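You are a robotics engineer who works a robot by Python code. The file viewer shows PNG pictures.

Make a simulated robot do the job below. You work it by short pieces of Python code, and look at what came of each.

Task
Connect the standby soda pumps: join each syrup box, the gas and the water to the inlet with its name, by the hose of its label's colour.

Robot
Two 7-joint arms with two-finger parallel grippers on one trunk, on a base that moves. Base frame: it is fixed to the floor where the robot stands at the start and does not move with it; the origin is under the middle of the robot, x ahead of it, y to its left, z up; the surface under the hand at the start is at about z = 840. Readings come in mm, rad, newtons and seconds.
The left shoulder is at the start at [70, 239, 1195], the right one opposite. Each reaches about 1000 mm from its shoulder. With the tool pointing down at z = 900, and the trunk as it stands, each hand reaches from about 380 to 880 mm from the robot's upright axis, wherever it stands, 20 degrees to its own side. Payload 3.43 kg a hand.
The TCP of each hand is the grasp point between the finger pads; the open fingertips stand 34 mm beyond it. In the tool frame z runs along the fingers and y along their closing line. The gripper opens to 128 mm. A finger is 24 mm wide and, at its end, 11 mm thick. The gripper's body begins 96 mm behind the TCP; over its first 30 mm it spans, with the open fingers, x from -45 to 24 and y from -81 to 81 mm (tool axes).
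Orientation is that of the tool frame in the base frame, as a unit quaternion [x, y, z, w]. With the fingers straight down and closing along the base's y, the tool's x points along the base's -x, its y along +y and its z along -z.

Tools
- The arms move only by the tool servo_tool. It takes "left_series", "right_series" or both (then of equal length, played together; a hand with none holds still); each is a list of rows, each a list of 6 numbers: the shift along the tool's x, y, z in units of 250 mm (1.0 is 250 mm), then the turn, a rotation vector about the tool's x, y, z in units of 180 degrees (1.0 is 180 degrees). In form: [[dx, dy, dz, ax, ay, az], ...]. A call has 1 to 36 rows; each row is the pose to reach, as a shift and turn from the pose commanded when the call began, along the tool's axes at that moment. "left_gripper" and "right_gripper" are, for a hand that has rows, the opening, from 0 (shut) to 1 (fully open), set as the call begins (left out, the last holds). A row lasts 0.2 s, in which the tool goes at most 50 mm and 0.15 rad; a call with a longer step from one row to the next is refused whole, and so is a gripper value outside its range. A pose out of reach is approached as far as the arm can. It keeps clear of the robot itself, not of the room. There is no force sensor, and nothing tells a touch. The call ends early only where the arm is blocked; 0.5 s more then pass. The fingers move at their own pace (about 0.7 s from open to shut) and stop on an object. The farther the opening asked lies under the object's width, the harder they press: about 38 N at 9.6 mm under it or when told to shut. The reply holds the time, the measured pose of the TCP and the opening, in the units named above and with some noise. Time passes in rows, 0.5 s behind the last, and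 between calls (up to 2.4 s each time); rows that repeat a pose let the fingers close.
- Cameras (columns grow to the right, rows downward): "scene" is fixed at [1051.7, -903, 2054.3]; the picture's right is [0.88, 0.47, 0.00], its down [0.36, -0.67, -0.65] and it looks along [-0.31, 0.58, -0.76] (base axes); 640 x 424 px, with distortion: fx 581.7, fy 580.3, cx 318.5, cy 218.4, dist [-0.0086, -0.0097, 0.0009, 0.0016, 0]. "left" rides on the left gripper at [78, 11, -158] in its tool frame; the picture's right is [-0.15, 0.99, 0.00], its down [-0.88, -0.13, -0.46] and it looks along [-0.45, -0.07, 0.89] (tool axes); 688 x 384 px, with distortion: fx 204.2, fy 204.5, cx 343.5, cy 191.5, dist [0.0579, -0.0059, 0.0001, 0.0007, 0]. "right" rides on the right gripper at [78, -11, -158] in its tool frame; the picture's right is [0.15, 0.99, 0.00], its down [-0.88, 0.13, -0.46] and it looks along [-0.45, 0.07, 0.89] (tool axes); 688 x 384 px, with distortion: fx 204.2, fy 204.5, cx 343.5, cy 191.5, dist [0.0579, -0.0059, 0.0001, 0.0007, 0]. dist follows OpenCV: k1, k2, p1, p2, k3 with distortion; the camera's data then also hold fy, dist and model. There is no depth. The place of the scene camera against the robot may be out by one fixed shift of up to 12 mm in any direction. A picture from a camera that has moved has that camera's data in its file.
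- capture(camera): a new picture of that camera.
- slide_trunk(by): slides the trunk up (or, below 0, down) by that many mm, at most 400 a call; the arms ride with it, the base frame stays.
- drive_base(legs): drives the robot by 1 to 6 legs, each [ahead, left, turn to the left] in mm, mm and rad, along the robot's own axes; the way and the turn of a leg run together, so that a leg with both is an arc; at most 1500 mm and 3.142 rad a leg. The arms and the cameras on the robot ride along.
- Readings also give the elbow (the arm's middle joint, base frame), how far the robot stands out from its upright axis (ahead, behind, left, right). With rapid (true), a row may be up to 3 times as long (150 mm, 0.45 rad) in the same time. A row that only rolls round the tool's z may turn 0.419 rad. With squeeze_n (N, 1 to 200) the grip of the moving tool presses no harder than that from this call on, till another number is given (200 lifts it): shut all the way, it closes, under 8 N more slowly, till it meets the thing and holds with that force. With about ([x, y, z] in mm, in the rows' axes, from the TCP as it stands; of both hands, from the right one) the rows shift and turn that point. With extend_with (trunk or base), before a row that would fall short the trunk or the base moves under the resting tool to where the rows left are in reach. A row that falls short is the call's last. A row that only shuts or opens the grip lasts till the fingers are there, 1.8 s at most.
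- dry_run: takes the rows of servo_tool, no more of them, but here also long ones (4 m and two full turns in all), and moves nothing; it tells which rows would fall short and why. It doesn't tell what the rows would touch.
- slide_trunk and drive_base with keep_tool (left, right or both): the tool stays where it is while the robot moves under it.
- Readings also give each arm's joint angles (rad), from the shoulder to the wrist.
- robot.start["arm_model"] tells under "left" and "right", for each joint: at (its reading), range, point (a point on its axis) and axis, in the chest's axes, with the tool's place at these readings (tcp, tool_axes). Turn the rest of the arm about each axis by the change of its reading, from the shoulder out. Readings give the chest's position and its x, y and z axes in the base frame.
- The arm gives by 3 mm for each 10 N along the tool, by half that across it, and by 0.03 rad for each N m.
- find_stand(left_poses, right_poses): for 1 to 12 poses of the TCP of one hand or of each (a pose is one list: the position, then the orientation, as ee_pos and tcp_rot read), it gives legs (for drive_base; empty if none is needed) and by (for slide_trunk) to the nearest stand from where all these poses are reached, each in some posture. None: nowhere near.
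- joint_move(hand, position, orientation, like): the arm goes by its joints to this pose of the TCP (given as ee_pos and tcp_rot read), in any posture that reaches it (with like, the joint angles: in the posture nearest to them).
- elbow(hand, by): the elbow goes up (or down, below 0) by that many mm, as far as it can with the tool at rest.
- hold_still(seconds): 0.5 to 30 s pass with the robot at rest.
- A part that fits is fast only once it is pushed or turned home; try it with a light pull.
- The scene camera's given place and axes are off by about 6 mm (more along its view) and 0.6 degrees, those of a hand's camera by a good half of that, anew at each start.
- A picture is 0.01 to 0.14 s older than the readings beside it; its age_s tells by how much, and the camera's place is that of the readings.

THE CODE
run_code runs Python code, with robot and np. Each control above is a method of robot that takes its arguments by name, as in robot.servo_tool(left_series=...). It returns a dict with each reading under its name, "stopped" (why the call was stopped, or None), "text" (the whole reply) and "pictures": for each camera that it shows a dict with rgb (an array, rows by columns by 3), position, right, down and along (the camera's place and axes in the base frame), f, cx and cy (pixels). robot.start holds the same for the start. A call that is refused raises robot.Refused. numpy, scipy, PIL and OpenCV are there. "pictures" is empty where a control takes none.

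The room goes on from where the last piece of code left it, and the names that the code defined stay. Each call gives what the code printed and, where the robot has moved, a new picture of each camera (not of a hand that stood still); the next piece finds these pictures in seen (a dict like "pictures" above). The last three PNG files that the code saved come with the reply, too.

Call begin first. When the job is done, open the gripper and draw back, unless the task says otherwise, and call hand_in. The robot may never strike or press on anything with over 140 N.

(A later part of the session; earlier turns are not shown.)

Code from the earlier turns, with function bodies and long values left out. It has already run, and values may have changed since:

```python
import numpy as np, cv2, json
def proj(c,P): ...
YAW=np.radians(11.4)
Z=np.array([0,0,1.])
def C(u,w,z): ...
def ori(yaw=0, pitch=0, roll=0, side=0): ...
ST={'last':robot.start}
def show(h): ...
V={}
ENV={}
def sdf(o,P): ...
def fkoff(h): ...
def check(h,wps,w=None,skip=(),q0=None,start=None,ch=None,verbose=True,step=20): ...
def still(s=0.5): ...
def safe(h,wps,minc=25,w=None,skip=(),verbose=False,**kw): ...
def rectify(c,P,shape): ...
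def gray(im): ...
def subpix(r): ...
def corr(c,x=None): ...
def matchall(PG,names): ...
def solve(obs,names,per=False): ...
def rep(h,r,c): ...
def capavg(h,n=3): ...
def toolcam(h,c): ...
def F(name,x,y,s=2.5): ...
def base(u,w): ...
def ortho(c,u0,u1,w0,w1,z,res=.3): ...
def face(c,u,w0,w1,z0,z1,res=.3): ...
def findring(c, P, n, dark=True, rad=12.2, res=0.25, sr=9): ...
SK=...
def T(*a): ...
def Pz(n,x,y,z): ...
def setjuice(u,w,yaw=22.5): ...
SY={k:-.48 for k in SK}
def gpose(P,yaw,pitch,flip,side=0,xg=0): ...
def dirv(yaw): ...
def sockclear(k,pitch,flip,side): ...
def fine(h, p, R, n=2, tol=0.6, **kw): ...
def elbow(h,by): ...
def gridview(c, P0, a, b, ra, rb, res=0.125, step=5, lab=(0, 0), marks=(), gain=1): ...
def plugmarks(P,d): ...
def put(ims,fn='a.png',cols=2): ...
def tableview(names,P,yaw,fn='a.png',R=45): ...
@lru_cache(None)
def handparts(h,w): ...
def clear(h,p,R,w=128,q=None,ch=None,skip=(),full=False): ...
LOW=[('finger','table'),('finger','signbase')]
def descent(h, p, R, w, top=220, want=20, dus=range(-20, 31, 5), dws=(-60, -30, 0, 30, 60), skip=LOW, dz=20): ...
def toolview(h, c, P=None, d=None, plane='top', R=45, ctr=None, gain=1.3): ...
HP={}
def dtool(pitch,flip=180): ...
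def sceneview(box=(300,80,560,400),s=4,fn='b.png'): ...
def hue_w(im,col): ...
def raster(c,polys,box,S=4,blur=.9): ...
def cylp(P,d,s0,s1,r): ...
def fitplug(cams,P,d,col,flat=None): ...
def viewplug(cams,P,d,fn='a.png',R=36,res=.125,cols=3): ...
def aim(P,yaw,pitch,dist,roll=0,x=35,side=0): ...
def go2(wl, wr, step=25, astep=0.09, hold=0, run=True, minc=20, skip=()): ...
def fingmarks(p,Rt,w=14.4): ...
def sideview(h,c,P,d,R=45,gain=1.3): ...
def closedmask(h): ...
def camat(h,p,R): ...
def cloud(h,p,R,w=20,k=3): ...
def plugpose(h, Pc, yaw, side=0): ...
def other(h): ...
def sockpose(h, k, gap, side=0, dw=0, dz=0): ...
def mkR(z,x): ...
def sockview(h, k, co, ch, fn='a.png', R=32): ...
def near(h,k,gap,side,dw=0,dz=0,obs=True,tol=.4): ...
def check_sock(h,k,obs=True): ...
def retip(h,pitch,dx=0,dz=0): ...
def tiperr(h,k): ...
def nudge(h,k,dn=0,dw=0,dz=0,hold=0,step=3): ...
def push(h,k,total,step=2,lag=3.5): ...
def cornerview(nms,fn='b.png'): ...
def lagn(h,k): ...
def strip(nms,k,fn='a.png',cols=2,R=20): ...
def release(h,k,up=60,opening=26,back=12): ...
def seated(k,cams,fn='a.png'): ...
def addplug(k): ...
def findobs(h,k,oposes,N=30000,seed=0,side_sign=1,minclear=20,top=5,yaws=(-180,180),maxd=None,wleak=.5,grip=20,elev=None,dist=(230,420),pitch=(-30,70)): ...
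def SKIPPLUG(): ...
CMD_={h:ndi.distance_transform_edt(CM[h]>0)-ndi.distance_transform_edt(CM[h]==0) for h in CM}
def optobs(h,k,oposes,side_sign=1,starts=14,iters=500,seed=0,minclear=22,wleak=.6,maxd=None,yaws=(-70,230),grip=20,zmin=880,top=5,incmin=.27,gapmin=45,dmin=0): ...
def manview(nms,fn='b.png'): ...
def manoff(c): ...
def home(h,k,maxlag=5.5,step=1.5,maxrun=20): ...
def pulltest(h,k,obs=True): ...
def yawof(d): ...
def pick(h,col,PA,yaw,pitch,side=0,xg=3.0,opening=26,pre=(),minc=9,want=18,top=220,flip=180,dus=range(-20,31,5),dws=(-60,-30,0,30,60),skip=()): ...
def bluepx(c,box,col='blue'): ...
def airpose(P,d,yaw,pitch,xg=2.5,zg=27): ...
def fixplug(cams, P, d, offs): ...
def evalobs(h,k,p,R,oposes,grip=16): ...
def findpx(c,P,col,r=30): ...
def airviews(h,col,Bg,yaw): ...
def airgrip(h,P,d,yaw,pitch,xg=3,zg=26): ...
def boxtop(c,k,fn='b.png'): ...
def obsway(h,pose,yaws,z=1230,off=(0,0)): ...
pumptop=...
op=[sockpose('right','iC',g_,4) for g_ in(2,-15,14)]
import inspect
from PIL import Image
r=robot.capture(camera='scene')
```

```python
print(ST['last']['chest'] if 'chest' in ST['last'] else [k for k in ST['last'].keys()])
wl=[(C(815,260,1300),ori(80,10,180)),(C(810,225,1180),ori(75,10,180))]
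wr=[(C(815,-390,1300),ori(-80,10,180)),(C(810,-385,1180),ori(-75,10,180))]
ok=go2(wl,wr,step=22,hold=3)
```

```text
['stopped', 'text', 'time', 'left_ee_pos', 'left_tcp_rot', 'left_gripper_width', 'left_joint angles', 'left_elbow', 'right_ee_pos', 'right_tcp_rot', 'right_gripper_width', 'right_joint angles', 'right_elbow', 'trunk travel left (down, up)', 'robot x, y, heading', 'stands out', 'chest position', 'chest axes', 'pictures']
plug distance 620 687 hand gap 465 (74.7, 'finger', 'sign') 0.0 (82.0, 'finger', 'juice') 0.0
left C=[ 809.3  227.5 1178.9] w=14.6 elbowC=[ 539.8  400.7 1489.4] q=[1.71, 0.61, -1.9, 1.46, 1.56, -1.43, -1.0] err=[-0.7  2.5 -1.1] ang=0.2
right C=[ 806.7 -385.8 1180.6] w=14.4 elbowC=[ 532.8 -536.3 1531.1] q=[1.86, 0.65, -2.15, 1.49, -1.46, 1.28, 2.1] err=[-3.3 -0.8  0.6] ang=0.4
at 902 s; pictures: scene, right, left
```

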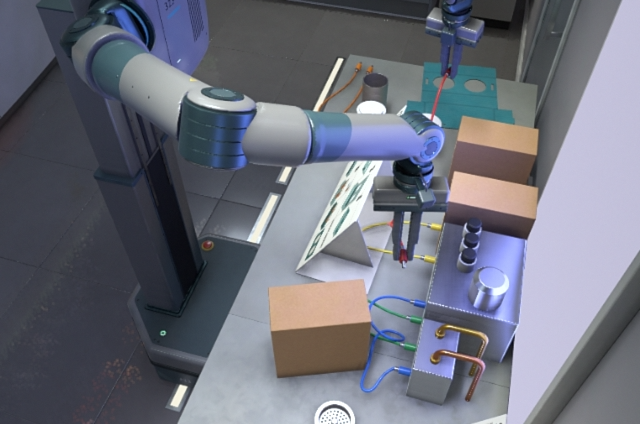

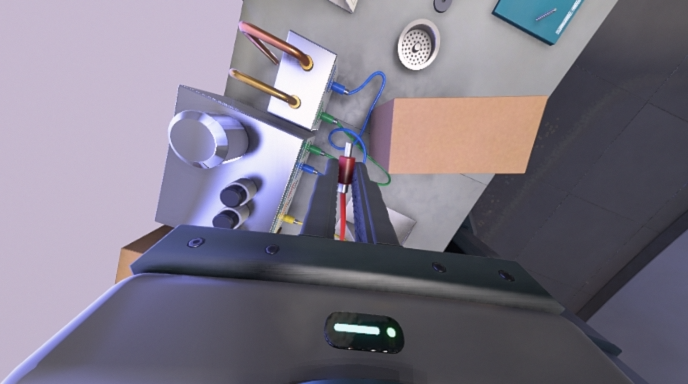

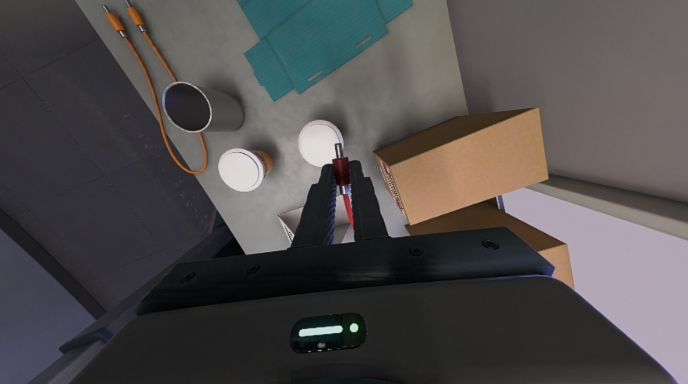

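```python
wl=[(C(805,190,1100),ori(65,10,180)),(C(805,165,1050),ori(50,10,180))]
wr=[(C(805,-350,1100),ori(-65,10,180)),(C(805,-320,1050),ori(-50,10,180))]
go2(wl,wr,step=15,hold=3,run=False)
ok=go2(wl,wr,step=15,hold=3,minc=18)
c=sceneview((280,60,560,400),4)
```

```text
[ 805.  190. 1100.] (41.7, 'finger', 'cola') ikerr 0.000 [1.6, 0.55, -1.93, 1.46, 1.47, -1.32, -1.07]
   [ 805.  165. 1050.] (34.8, 'finger', 'cola') ikerr 0.000 [1.53, 0.51, -1.95, 1.45, 1.4, -1.22, -1.27]
   [ 805. -350. 1100.] (66.1, 'finger', 'juice') ikerr 0.000 [1.73, 0.59, -2.17, 1.49, -1.55, 1.16, 2.04]
   [ 805. -320. 1050.] (45.2, 'finger', 'pump') ikerr 0.000 [1.65, 0.54, -2.18, 1.48, -1.63, 1.06, 1.87]
plug distance 493 608 hand gap 331 (34.8, 'finger', 'cola') 0.0 (45.2, 'finger', 'pump') 0.0
plug distance 493 608 hand gap 331 (34.8, 'finger', 'cola') 0.0 (45.2, 'finger', 'pump') 0.0
left C=[ 803.7  165.7 1050.7] w=14.6 elbowC=[ 561.2  365.7 1420. ] q=[1.53, 0.51, -1.96, 1.46, 1.4, -1.2, -1.26] err=[-1.3  0.7  0.7] ang=0.3
right C=[ 802.6 -320.1 1049.9] w=14.4 elbowC=[ 567.  -495.3 1457. ] q=[1.65, 0.54, -2.17, 1.49, -1.64, 1.06, 1.88] err=[-2.4 -0.1 -0.1] ang=0.1
at 905 s; pictures: scene, right, left, b.png
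```

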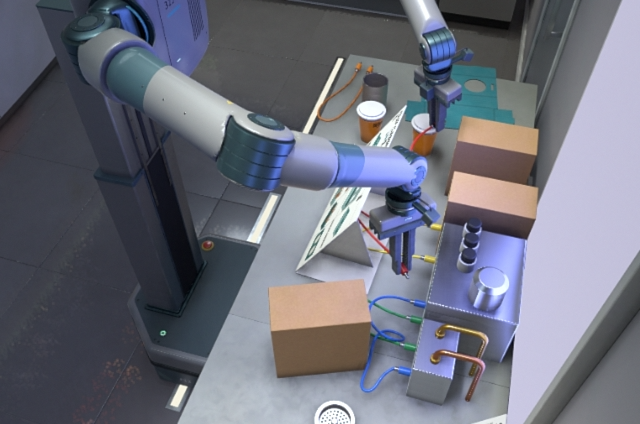

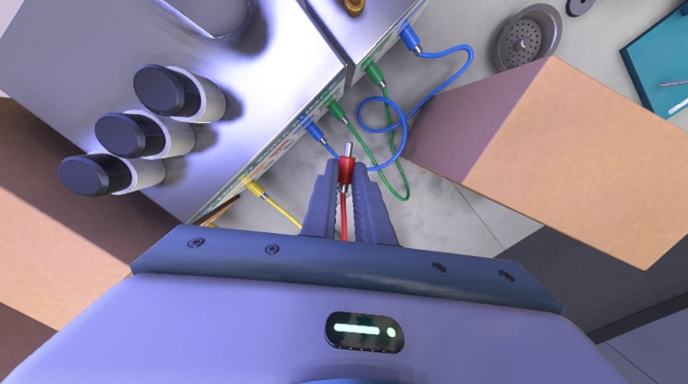

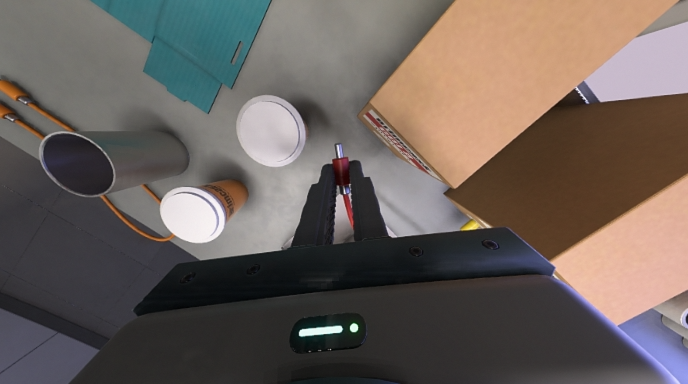

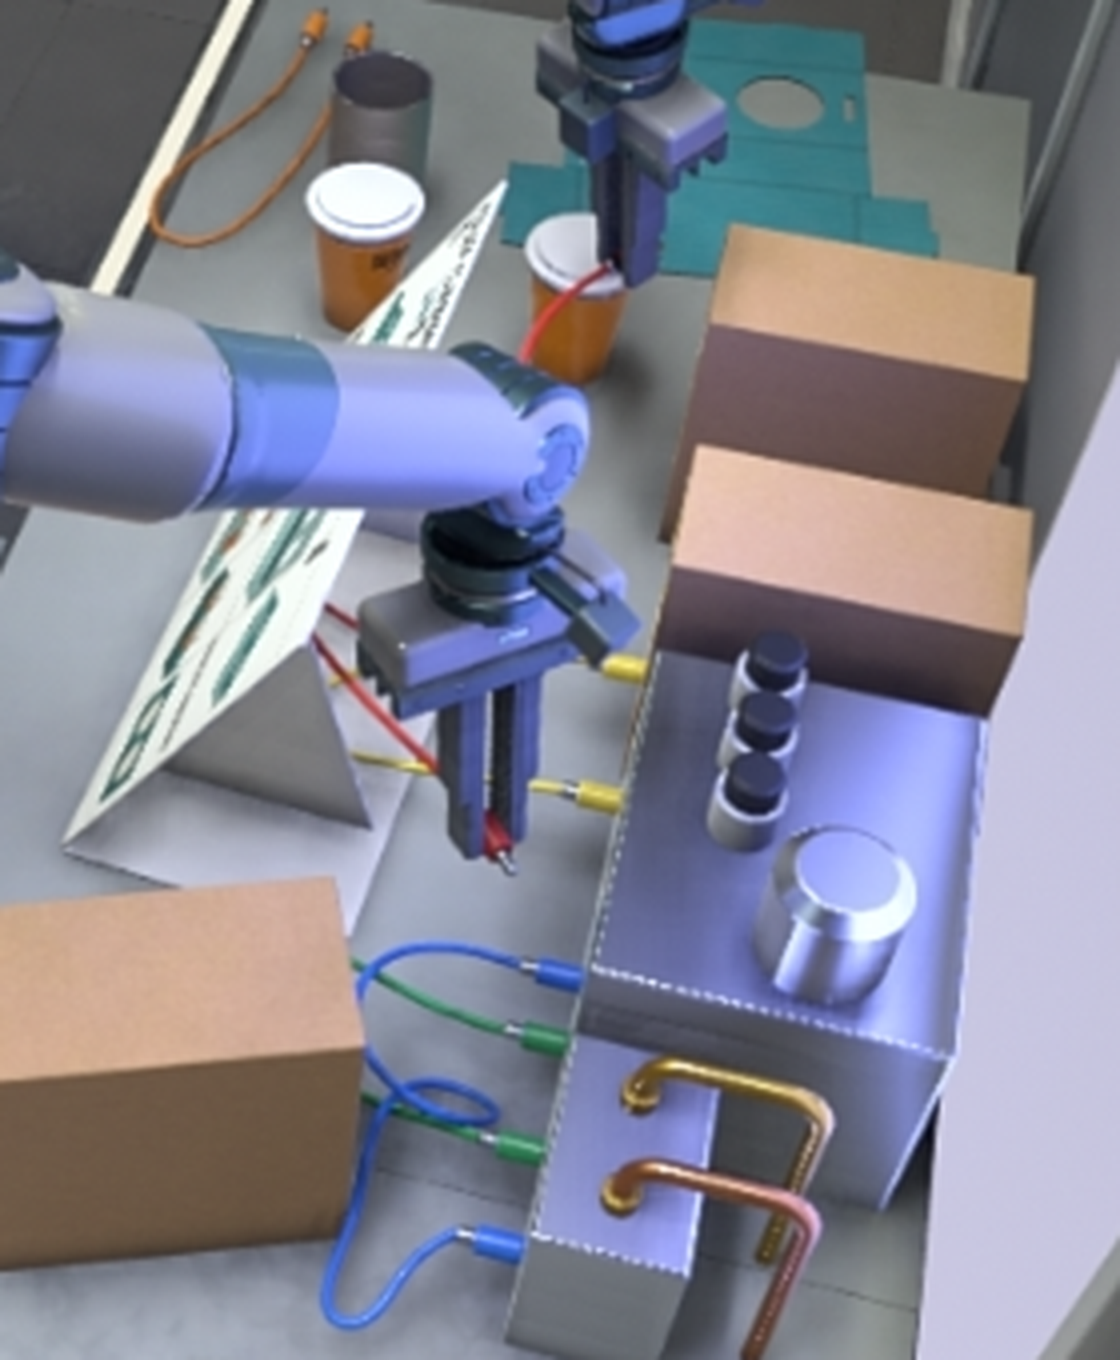

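```python
t=sockpose('right','iC',30,3)
wr=[(C(805,-300,990),ori(-28,12,180,2)),(t[0]+40*Z,t[1]),t]
print(check('right',wr,skip=LOW))
op=[sockpose('right','iC',g,3) for g in(14,-15)]
for p,o in [((790,126,1050),(36,16,180,0)),((770,-30,925),(32,0,180)),((775,10,950),(34,4,180)),((780,50,980),(34,9,180)),((780,0,930),(32,0,180)),((785,60,940),(30,4,180,-4))]:
    evalobs('left','iC',C(*p),ori(*o),op)
```

```text
[ 805. -300.  990.] (32.9, 'body', 'sign') ikerr 0.000 [1.56, 0.52, -2.2, 1.48, -1.78, 0.89, 1.61]
   [ 807.8 -273.6  956.6] (31.0, 'body', 'sign') ikerr 0.000 [1.5, 0.5, -2.21, 1.43, -1.77, 0.73, 1.13]
   [ 807.8 -273.6  916.6] (22.6, 'finger', 'plug_iW') ikerr 0.000 [1.43, 0.47, -2.22, 1.35, -1.79, 0.69, 1.11]
((22.6, 'finger', 'plug_iW'), np.float64(1.1933780864828086e-12), array([ 1.4,  0.5, -2.2,  1.3, -1.8,  0.7,  1.1]))
[ 790.  126. 1050.] cam [ 821.2  135.  1225.4] px [[596.0, 242.0], [577.0, 261.0]] [31, 4] sz 1.21 leak 0.82 inc 0.11 (23.3, 'body', 'sign') ik 0.00 gap 276 dist 432
[770. -30. 925.] cam [ 841.8    1.8 1085.2] px [[619.0, 173.0], [579.0, 205.0]] [63, 47] sz 0.74 leak 0.71 inc 0.11 (14.3, 'body', 'sign') ik 0.00 gap 118 dist 265
[775.  10. 950.] cam [ 836.2   37.9 1115.3] px [[610.0, 195.0], [578.0, 223.0]] [71, 33] sz 0.85 leak 0.72 inc 0.11 (-1.8, 'body', 'sign') ik 0.00 gap 155 dist 302
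[780.  50. 980.] cam [ 829.1   69.7 1150.4] px [[609.0, 210.0], [582.0, 235.0]] [63, 28] sz 0.95 leak 0.76 inc 0.11 (-1.1, 'body', 'sign') ik 0.00 gap 194 dist 343
[780.  -0. 930.] cam [ 851.8   31.8 1090.2] px [[624.0, 190.0], [587.0, 220.0]] [57, 42] sz 0.75 leak 0.66 inc 0.07 (18.6, 'body', 'sign') ik 0.00 gap 148 dist 289
[785.  60. 940.] cam [ 842.2   93.6 1105.6] px [[631.0, 197.0], [602.0, 224.0]] [50, 48] sz 0.79 leak 0.59 inc 0.08 (6.7, 'body', 'sign') ik 0.00 gap 212 dist 344
at 905 s; pictures: none, as the robot has not moved
```

```python
ok=safe('right',wr,minc=18,skip=LOW,step=12,astep=.07)
for p,o in [((778,-30,925),(32,0,180)),((780,-35,920),(30,0,180)),((776,-40,925),(32,0,180)),((775,-40,925),(28,0,180)),((770,-45,920),(30,-3,180))]:
    evalobs('left','iC',C(*p),ori(*o),op)
wl=[(C(810,120,1060),ori(32,4,180)),(C(800,20,1040),ori(30,0,180)),(C(785,-35,980),ori(30,0,180)),(C(778,-38,925),ori(31,0,180))]
print(check('left',wl,skip=LOW))
c=sceneview((280,60,560,400),3)
```

```text
right C=[ 806.4 -272.2  918.1] w=14.4 elbowC=[ 568.6 -474.  1364.1] q=[1.41, 0.49, -2.16, 1.38, -1.84, 0.72, 1.14] err=[-1.4  1.4  1.5] ang=0.5
[778. -30. 925.] cam [ 849.8    1.8 1085.2] px [[610.0, 180.0], [572.0, 211.0]] [71, 37] sz 0.77 leak 0.71 inc 0.08 (21.3, 'body', 'sign') ik 0.00 gap 117 dist 262
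[780. -35. 920.] cam [ 852.9   -5.8 1080.2] px [[616.0, 173.0], [577.0, 207.0]] [65, 45] sz 0.72 leak 0.71 inc 0.08 (27.0, 'body', 'sign') ik 0.00 gap 112 dist 256
[776. -40. 925.] cam [ 847.8   -8.2 1085.2] px [[604.0, 174.0], [566.0, 207.0]] [77, 38] sz 0.78 leak 0.74 inc 0.09 (20.2, 'body', 'sign') ik 0.00 gap 107 dist 253
[775. -40. 925.] cam [ 848.8  -13.3 1085.2] px [[617.0, 156.0], [578.0, 192.0]] [65, 56] sz 0.73 leak 0.75 inc 0.09 (21.7, 'body', 'sign') ik 0.00 gap 107 dist 254
[770. -45. 920.] cam [ 850.   -11.6 1075.9] px [[618.0, 158.0], [576.0, 193.0]] [63, 54] sz 0.72 leak 0.71 inc 0.09 (22.1, 'cam', 'tonic') ik 0.00 gap 105 dist 251
   [ 810.  120. 1060.] (33.7, 'finger', 'cola') ikerr 0.000 [1.53, 0.45, -1.91, 1.38, 1.53, -1.2, -1.64]
   [ 800.   20. 1040.] (35.1, 'finger', 'cola') ikerr 0.000 [1.48, 0.27, -1.88, 1.26, 1.58, -1.22, -1.63]
   [785. -35. 980.] (14.0, 'body', 'sign') ikerr 0.000 [1.38, 0.15, -1.91, 1.16, 1.54, -1.16, -1.58]
   [778. -38. 925.] (11.2, 'body', 'sign') ikerr 0.000 [1.3, 0.11, -1.93, 1.08, 1.5, -1.1, -1.59]
((11.2, 'body', 'sign'), np.float64(1.1894502768289316e-13), array([ 1.3,  0.1, -1.9,  1.1,  1.5, -1.1, -1.6]))
at 909 s; pictures: scene, right, b.png
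```

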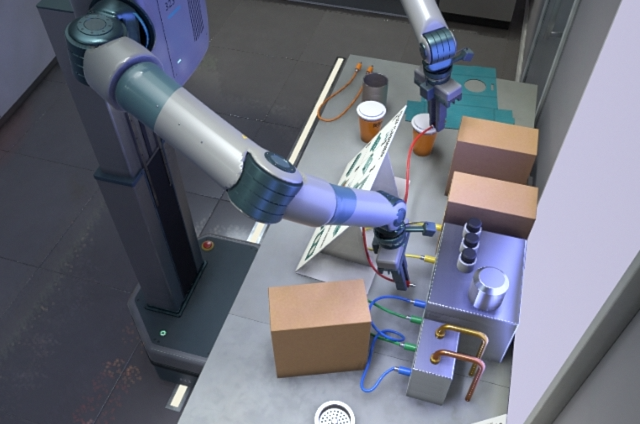

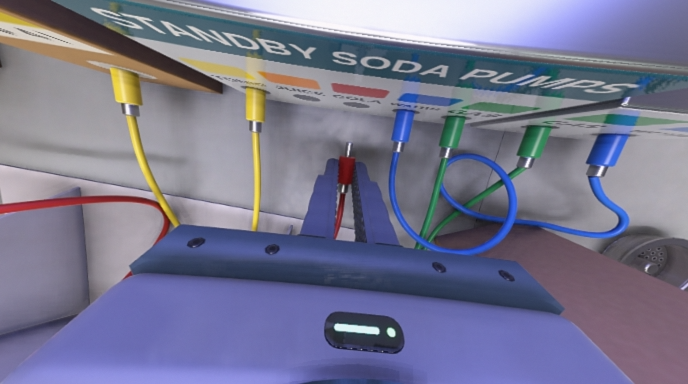

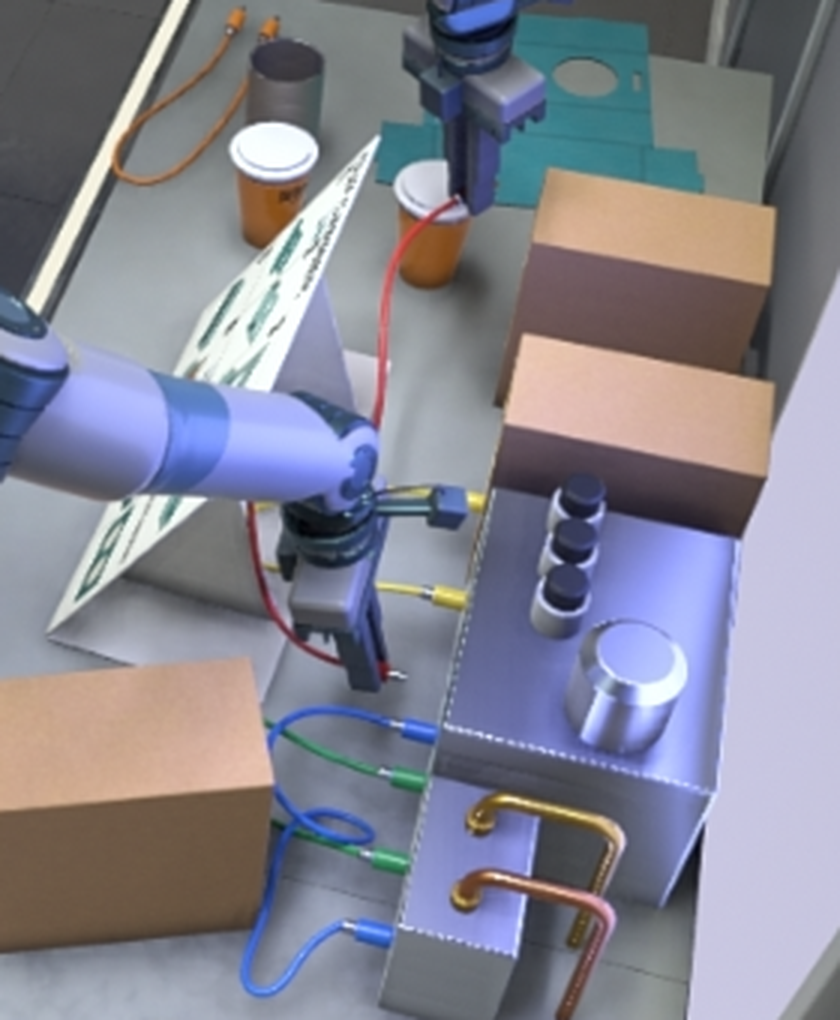

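```python
for p,o in [((800,126,1050),(36,16,180,0)),((800,100,1040),(34,12,180,0)),((805,80,1030),(32,10,180,0)),((805,60,1020),(32,10,180,0)),((790,80,940),(28,6,180,-4)),((790,100,930),(26,6,180,-6)),((795,100,930),(28,8,180,-8))]:
    evalobs('left','iC',C(*p),ori(*o),op)
```

```text
[ 800.  126. 1050.] cam [ 831.2  135.  1225.4] px [[591.0, 247.0], [573.0, 266.0]] [24, -4] sz 1.23 leak 0.82 inc 0.09 (24.5, 'body', 'sign') ik 0.00 gap 276 dist 430
[ 800.  100. 1040.] cam [ 841.6  114.7 1212.9] px [[581.0, 225.0], [562.0, 245.0]] [34, 6] sz 1.28 leak 0.83 inc 0.07 (22.3, 'body', 'sign') ik 0.00 gap 255 dist 401
[ 805.   80. 1030.] cam [ 852.2   96.4 1201.3] px [[576.0, 213.0], [557.0, 234.0]] [39, 11] sz 1.28 leak 0.84 inc 0.05 (19.5, 'body', 'sign') ik 0.00 gap 235 dist 378
[ 805.   60. 1020.] cam [ 852.2   76.4 1191.3] px [[572.0, 211.0], [552.0, 233.0]] [38, 8] sz 1.27 leak 0.86 inc 0.06 (13.5, 'body', 'sign') ik 0.00 gap 213 dist 357
[790.  80. 940.] cam [ 843.2  109.  1107.8] px [[651.0, 199.0], [622.0, 228.0]] [31, 59] sz 0.74 leak 0.57 inc 0.08 (8.1, 'body', 'sign') ik 0.00 gap 229 dist 362
[790. 100. 930.] cam [ 841.6  132.3 1097.7] px [[666.0, 193.0], [639.0, 222.0]] [15, 43] sz 0.70 leak 0.51 inc 0.08 (4.7, 'flange', 'sign') ik 0.00 gap 253 dist 380
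[795. 100. 930.] cam [ 837.3  136.8 1099.4] px [[641.0, 207.0], [618.0, 234.0]] [41, 51] sz 0.77 leak 0.51 inc 0.09 (3.1, 'flange', 'sign') ik 0.00 gap 255 dist 379
at 909 s; pictures: none, as the robot has not moved
```

```python
def obsmet(h,k,p,R,grip=16):
    c=camat(h,p,R);n=-dirv(SY[k]);q=proj(c,[SK[k],SK[k]+Z,SK[k]+45*n]);d=SK[k]-c['position'];d/=np.linalg.norm(d);a=np.cross(Z,-n)
    free=min(float(CMD_[h][int(np.clip(x[1],0,383)),int(np.clip(x[0],0,687))]) for x in q[[0,2]])
    if (q[:,0]>680).any() or (q[:,0]<8).any() or (q[:,1]<8).any(): free=-10
    return 1/np.linalg.norm(q[1]-q[0]),abs(d[2]/(d@a)),-d@n,free
rng=np.random.default_rng(0);res=[]
for i in range(6000):
    x=[rng.uniform(770,815),rng.uniform(30,140),rng.uniform(905,980),rng.uniform(10,45),rng.uniform(-3,14),rng.uniform(-20,10)]
    p=C(*x[:3]);R=ori(x[3],x[4],180,x[5]);m=obsmet('left','iC',p,R)
    if m[2]<.075 or m[3]<12: continue
    res.append((m[0]*(1+.6*m[1]),x,m))
res.sort(key=lambda r:r[0]);n=0
for s,x,m in res[:900]:
    cl=clear('left',C(*x[:3]),ori(x[3],x[4],180,x[5]),16)
    if cl[0]>19:
        print(np.round(x).tolist(),np.round(m,2).tolist(),cl);n+=1
        if n>12: break
print(len(res))
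```

```text
[782.0, 138.0, 908.0, 13.0, 8.0, -17.0] [0.75, 0.4, 0.1, 34.0] (22.3, 'body', 'cup2')
[788.0, 140.0, 913.0, 16.0, 8.0, -18.0] [0.84, 0.4, 0.1, 52.0] (25.6, 'body', 'sign')
[797.0, 134.0, 912.0, 25.0, 7.0, -19.0] [0.98, 0.39, 0.1, 44.6] (21.0, 'wrist', 'sign')
[794.0, 125.0, 915.0, 24.0, 4.0, -18.0] [0.99, 0.4, 0.08, 50.21] (20.8, 'flange', 'sign')
[801.0, 130.0, 936.0, 12.0, 11.0, -18.0] [0.96, 0.47, 0.08, 80.0] (20.9, 'body', 'sign')
[781.0, 135.0, 919.0, 28.0, 2.0, -19.0] [1.09, 0.39, 0.11, 42.2] (21.9, 'body', 'sign')
[785.0, 130.0, 922.0, 29.0, 2.0, -20.0] [1.14, 0.4, 0.1, 29.7] (22.4, 'body', 'sign')
1203
at 909 s; pictures: none, as the robot has not moved
```

```python
wl=[(C(808,150,1030),ori(25,10,180,-8)),(C(805,140,980),ori(12,10,180,-15)),(C(795,136,940),ori(12,9,180,-17)),(C(784,136,910),ori(12,8,180,-17))]
print(check('left',wl,skip=LOW))
evalobs('left','iC',*wl[-1],op)
ok=safe('left',wl,minc=17,skip=LOW,step=12,astep=.07)
if ok:
    still();check_sock('right','iC');pumptop(V['ch'])
```

```text
[ 808.  150. 1030.] (24.2, 'body', 'sign') ikerr 0.000 [1.49, 0.58, -1.95, 1.52, 1.35, -0.98, -1.66]
   [805. 140. 980.] (12.7, 'body', 'sign') ikerr 0.000 [1.38, 0.61, -1.92, 1.46, 1.4, -0.79, -1.99]
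   [795. 136. 940.] (11.8, 'body', 'sign') ikerr 0.000 [1.31, 0.6, -1.92, 1.41, 1.41, -0.71, -2.03]
   [784. 136. 910.] (20.7, 'body', 'sign') ikerr 0.000 [1.26, 0.59, -1.93, 1.37, 1.41, -0.68, -2.05]
((11.8, 'body', 'sign'), np.float64(1.3142178937048191e-12), array([ 1.3,  0.6, -1.9,  1.4,  1.4, -0.7, -2.1]))
[784. 136. 910.] cam [ 829.4  185.4 1075.3] px [[649.0, 110.0], [634.0, 142.0]] [32, 48] sz 0.74 leak 0.40 inc 0.10 (23.7, 'body', 'sign') ik 0.00 gap 313 dist 411
NOT RUN (11.8, 'body', 'sign') 1.3142178937048191e-12 [1.26, 0.59, -1.93, 1.37, 1.41, -0.68, -2.05]
at 909 s; pictures: none, as the robot has not moved
```

```python
from scipy.optimize import minimize
def xp(x): return (C(*x[:3]),ori(x[3],x[4],180,x[5]))
def plugclear(h,p,R,skip=()):
    P,d=HP[h];pts=(P+np.linspace(-28,28,5)[:,None]*d)@R.T+p
    return min((float(sdf(o,pts).min()-8),'plug',n) for n,o in ENV.items() if n not in skip)
def relax(h,x0,w=16,cap=32,held=True,lam=(.003,.003,1,.004,.02,.02),skip=()):
    x0=np.array(x0,float);lam=np.array(lam)
    def f(x):
        p,R=xp(x);cl=[c[0] for c in clear(h,p,R,w,skip=skip,full=True)]
        if held: cl.append(plugclear(h,p,R,skip)[0])
        return sum(max(0,cap-c)**2 for c in cl)*.1+(lam*(x-x0)**2).sum()
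    r=minimize(f,x0,method='Nelder-Mead',options=dict(maxfev=350,initial_simplex=np.vstack([x0,x0+np.diag([8,10,1,6,3,3])])))
    return r.x
xs=[relax('left',x) for x in [(808,160,1030,25,10,-6),(808,155,1000,12,10,-12),(805,150,975,8,9,-15),(798,145,950,8,8,-16),(790,140,928,10,8,-17)]]
for x in xs: print(x.round(),clear('left',*xp(x),16),plugclear('left',*xp(x)))
wl=[xp(x) for x in xs]+[xp((784,136,910,12,8,-17))]
print(check('left',wl,skip=LOW))
```

```text
[ 795.  165. 1030.   29.    5.   -5.] (31.7, 'body', 'sign') (31.36362236106612, 'plug', 'cola')
[ 790.  168. 1000.    8.    7.  -13.] (31.5, 'body', 'sign') (31.507760775654816, 'plug', 'cola')
[791. 154. 975.   5.   5. -16.] (31.7, 'body', 'sign') (31.515294810483965, 'plug', 'cola')
[791. 151. 950.  10.   4. -16.] (31.7, 'body', 'sign') (31.791504998967554, 'plug', 'cola')
[789. 143. 928.   7.   7. -18.] (31.9, 'body', 'sign') (31.966028604308207, 'plug', 'cola')
   [ 795.5  165.3 1030. ] (31.7, 'body', 'sign') ikerr 0.000 [1.49, 0.59, -1.93, 1.47, 1.46, -1.07, -1.7]
   [ 789.9  168.3 1000.1] (21.5, 'body', 'sign') ikerr 0.000 [1.41, 0.67, -1.9, 1.49, 1.48, -0.87, -2.14]
   [790.9 153.6 975. ] (31.1, 'body', 'sign') ikerr 0.000 [1.35, 0.64, -1.87, 1.4, 1.59, -0.85, -2.31]
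   [790.6 150.9 949.9] (31.4, 'body', 'sign') ikerr 0.000 [1.31, 0.62, -1.87, 1.36, 1.57, -0.81, -2.25]
   [789.2 143.3 928. ] (30.1, 'body', 'sign') ikerr 0.000 [1.27, 0.61, -1.87, 1.35, 1.54, -0.73, -2.27]
   [784. 136. 910.] (23.7, 'body', 'sign') ikerr 0.000 [1.25, 0.59, -1.91, 1.37, 1.4, -0.69, -2.05]
((21.5, 'body', 'sign'), np.float64(6.536579170557415e-13), array([ 1.3,  0.6, -1.9,  1.4,  1.4, -0.7, -2.1]))
at 909 s; pictures: none, as the robot has not moved
```

```python
ok=safe('left',wl,minc=19,skip=LOW,step=10,astep=.06)
if ok:
    still();check_sock('right','iC')
    n_=dirv(SY['iC']);a_=np.cross(Z,n_);P0=SK['iC']*[1,1,0]+1010*Z
    pumptop(V['ch'])
```

```text
left C=[784.4 137.5 911.3] w=14.6 elbowC=[ 524.1  395.1 1315.6] q=[1.25, 0.59, -1.89, 1.38, 1.38, -0.7, -2.04] err=[0.4 1.5 1.3] ang=0.4
by readings: gap 33.1 dw 1.6 dz 1.5  yaw -0.3 pitch 0.2
ring seen off by [0.  5.8 3.8] 0.88
right C=[ 806.4 -272.4  917.9] w=14.4 elbowC=[ 567.4 -475.6 1363.1] q=[1.41, 0.49, -2.16, 1.38, -1.84, 0.73, 1.14] err=[-1.4  1.2  1.3] ang=0.4
at 915 s; pictures: scene, left, a.png, b.png
```

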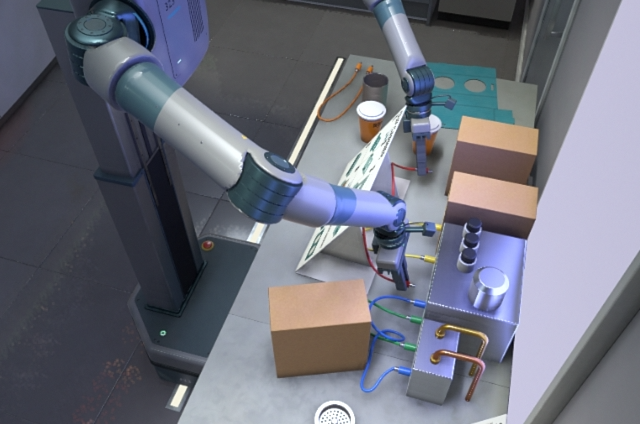

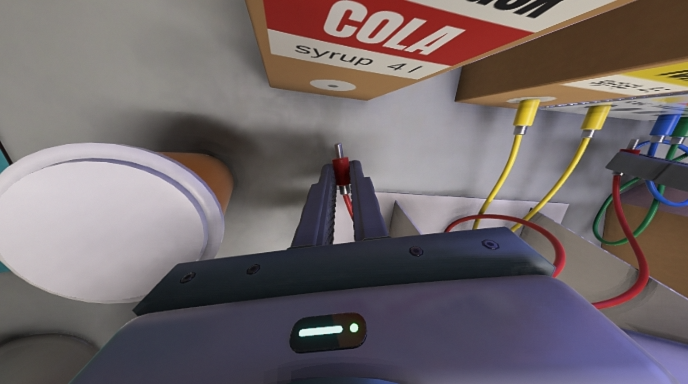

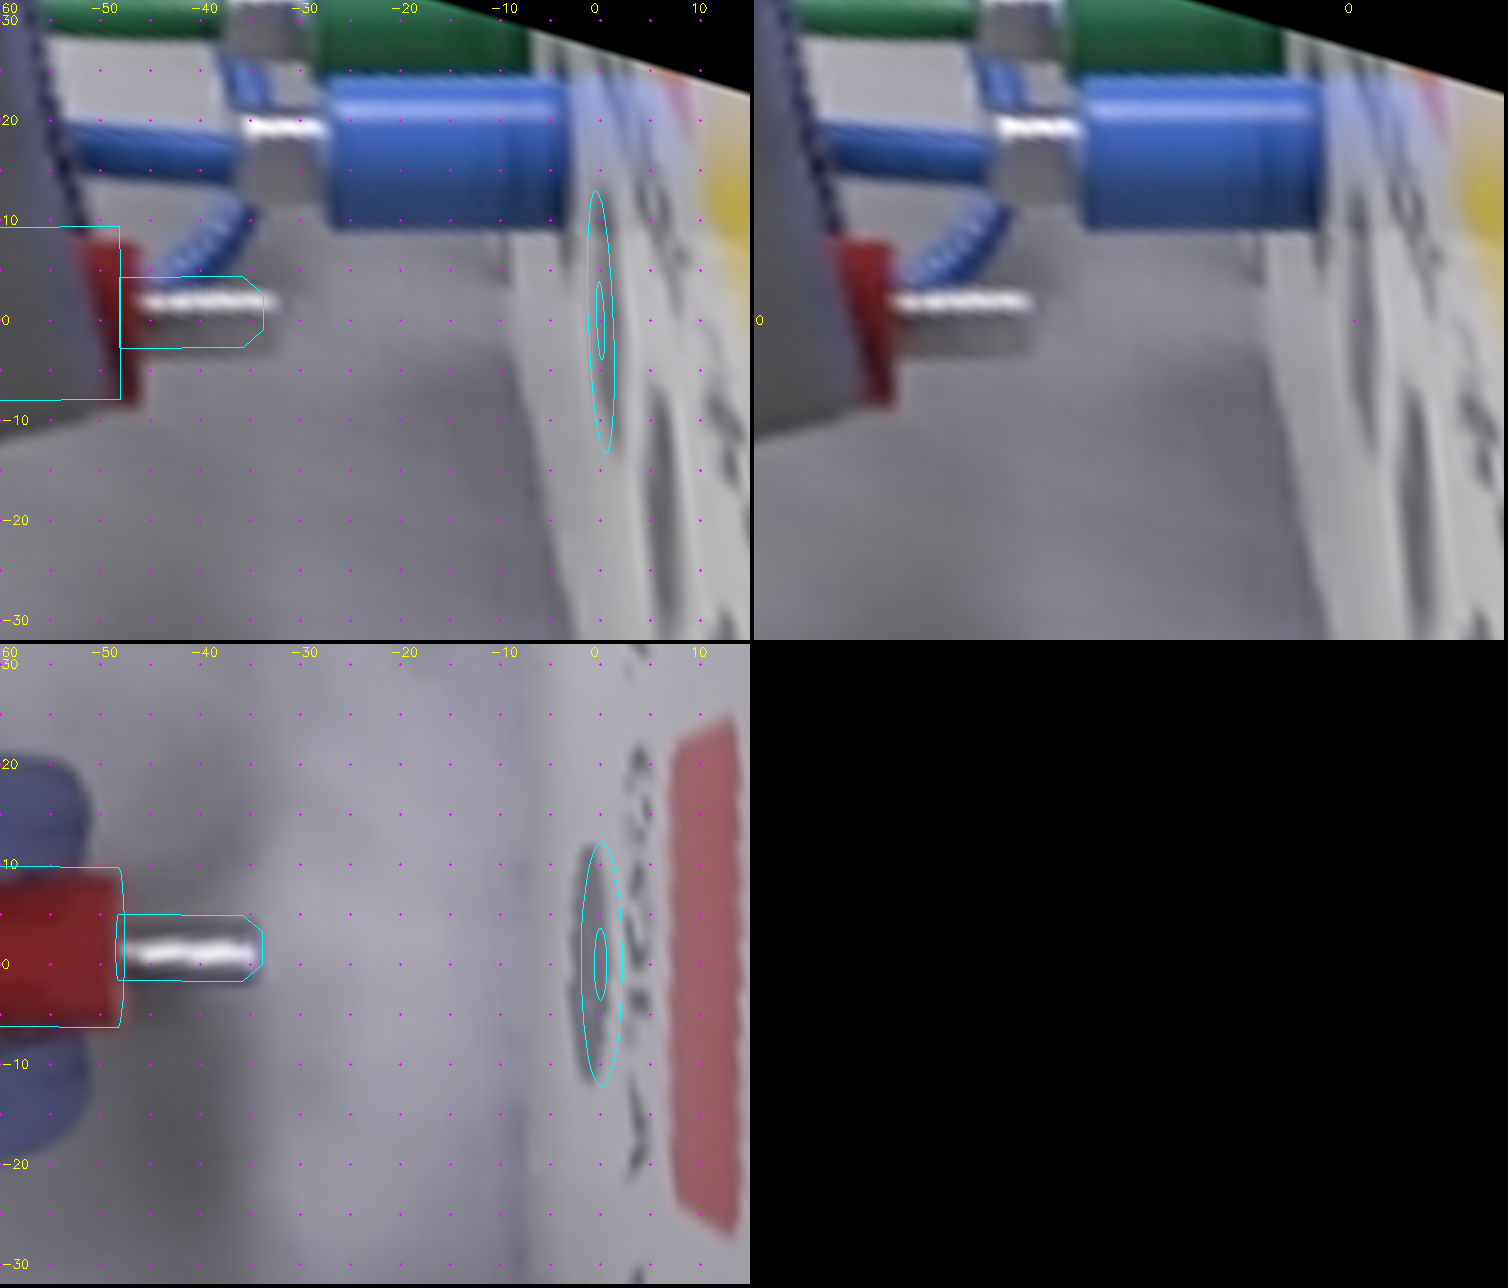

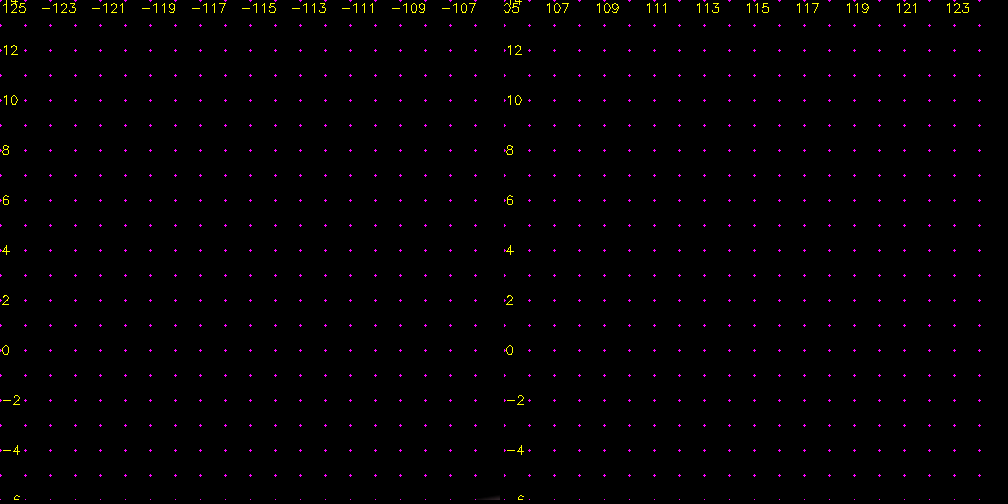

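```python
near('right','iC',6,3,0.2,1.0);pumptop(V['ch'])
print(np.degrees(ST['last']['robot x, y, heading'][2]-YAW))
```

```text
by readings: gap 6.3 dw 0.5 dz 0.6  yaw 0.2 pitch 0.1
ring seen off by [0.  5.9 3.5] 0.8
right C=[ 831.9 -273.6  917.5] w=14.4 elbowC=[ 572.5 -462.  1358.6] q=[1.39, 0.46, -2.13, 1.26, -1.75, 0.73, 1.0] err=[ 0.1 -0.  -0.1] ang=0.2
0.8040010362865343
at 917 s; pictures: scene, right, a.png, b.png
```

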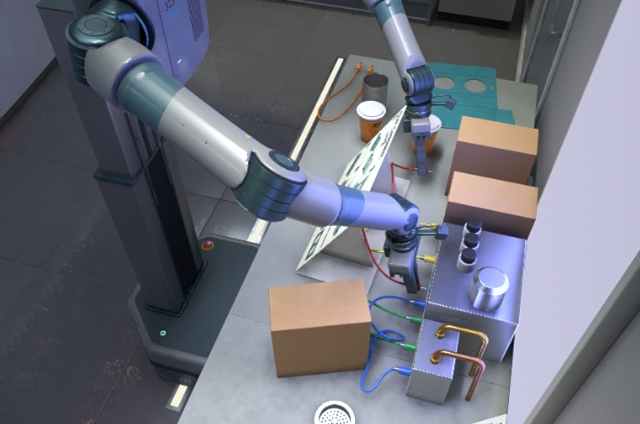

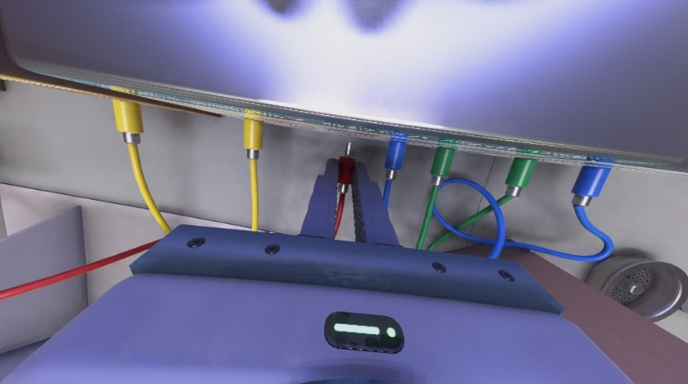

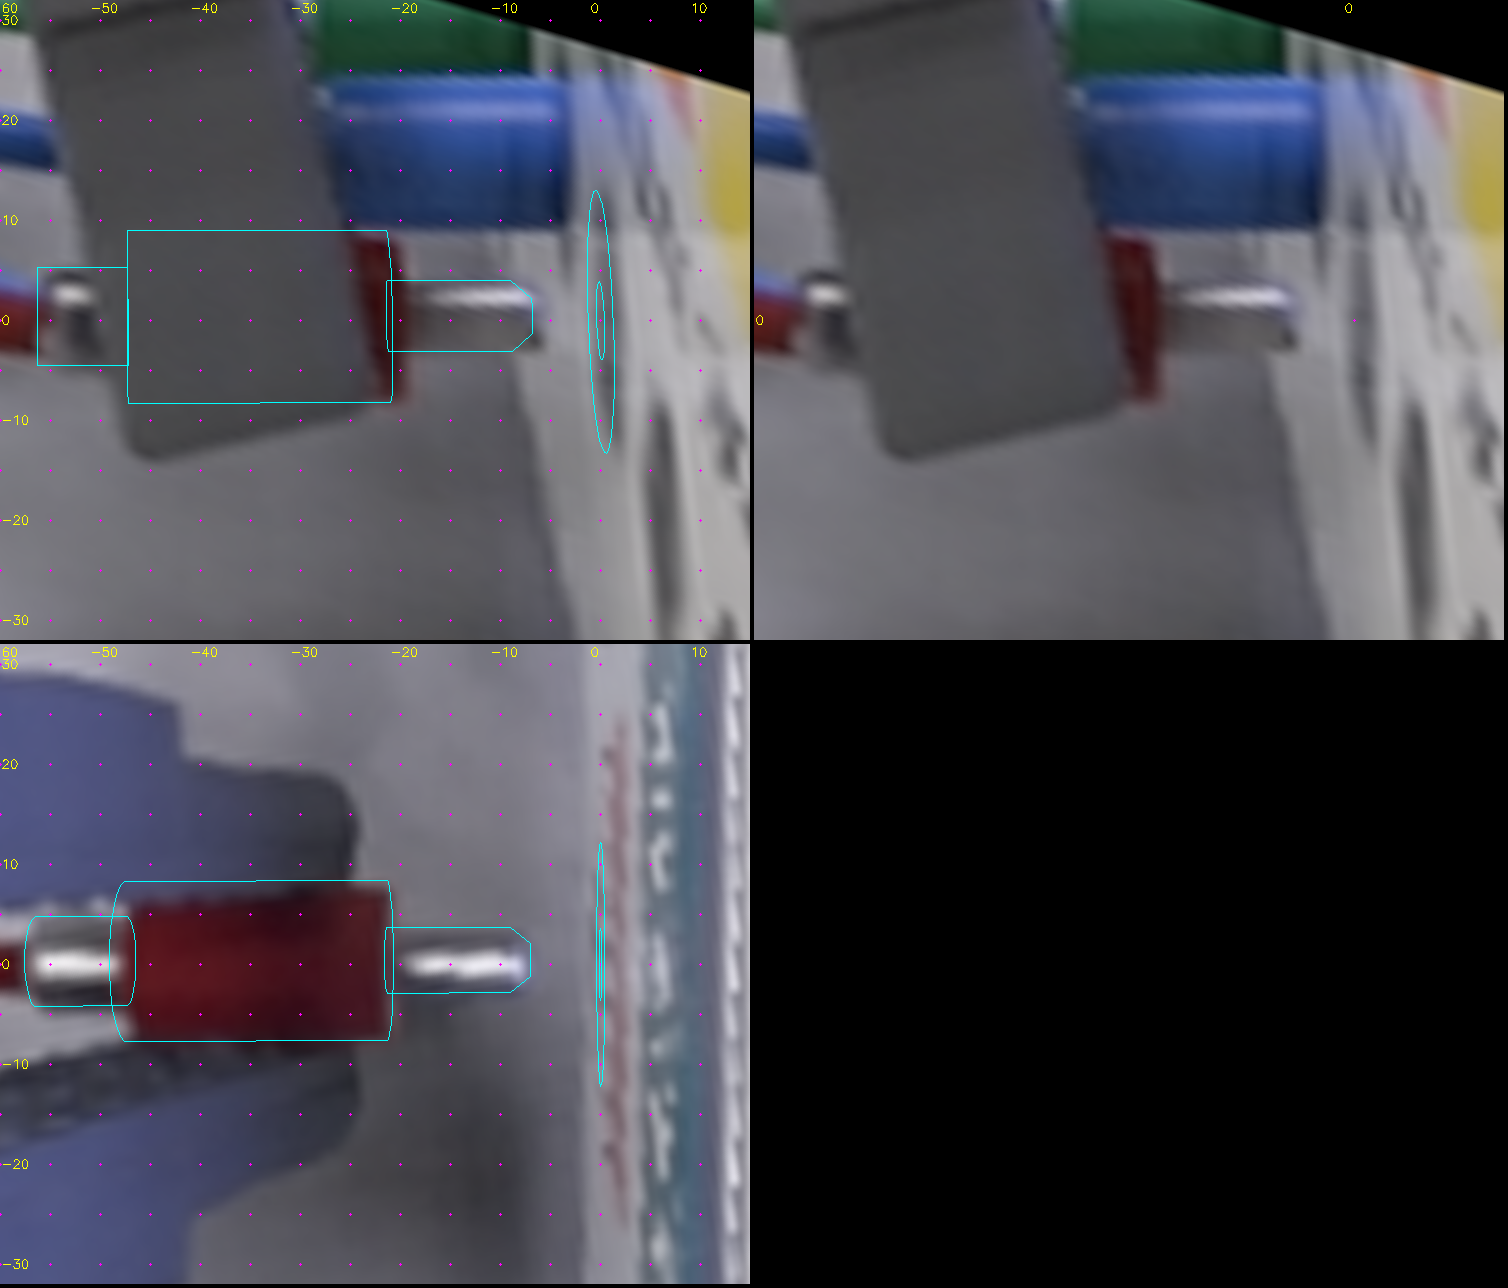

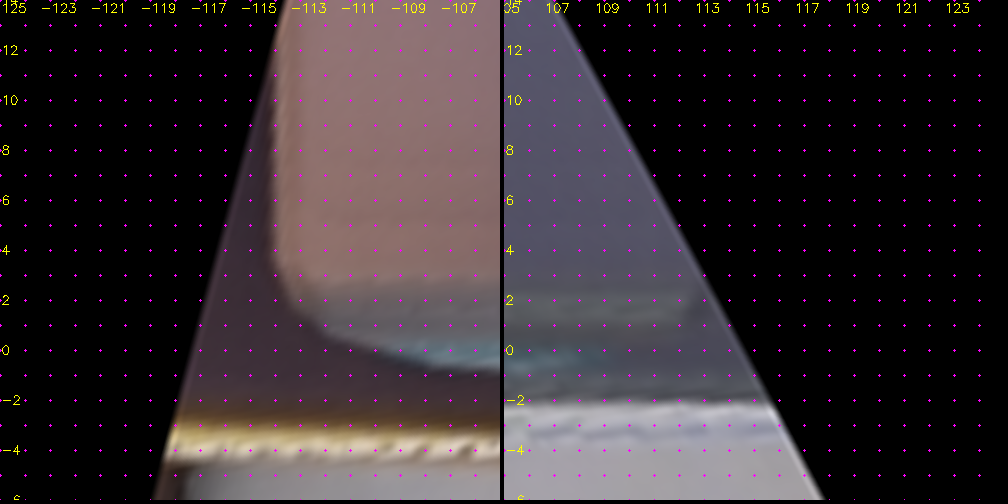

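```python
ok=push('right','iC',12,step=1.5,lag=2.6)
check_sock('right','iC')
```

```text
cmd 4.3 gap,dw,dz [5.  0.8 1.5] lag 0.7 14.4
cmd 2.8 gap,dw,dz [3.4 1.  0.9] lag 0.5 14.4
cmd 1.3 gap,dw,dz [2.5 0.2 0.1] lag 1.1 14.4
cmd -0.2 gap,dw,dz [-0.6  0.3  0.1] lag -0.4 14.4
cmd -1.7 gap,dw,dz [-1.3  1.   2.2] lag 0.3 14.4
cmd -3.2 gap,dw,dz [-3.4  1.2  0.3] lag -0.2 14.4
cmd -4.7 gap,dw,dz [-4.7 -0.6  0.7] lag -0.0 14.4
cmd -6.2 gap,dw,dz [-4.4  0.3  1.4] lag 1.8 14.4
by readings: gap -3.7 dw 0.9 dz 1.2  yaw 0.4 pitch -0.2
ring seen off by [0.1 6.2 3. ] 0.54
right C=[ 842.3 -273.9  918.1] w=14.4 elbowC=[ 571.9 -457.7 1350.7] q=[1.38, 0.44, -2.11, 1.2, -1.7, 0.74, 0.93] err=[-1.5 -0.2  0.5] ang=0.5
at 922 s; pictures: scene, right, a.png
```

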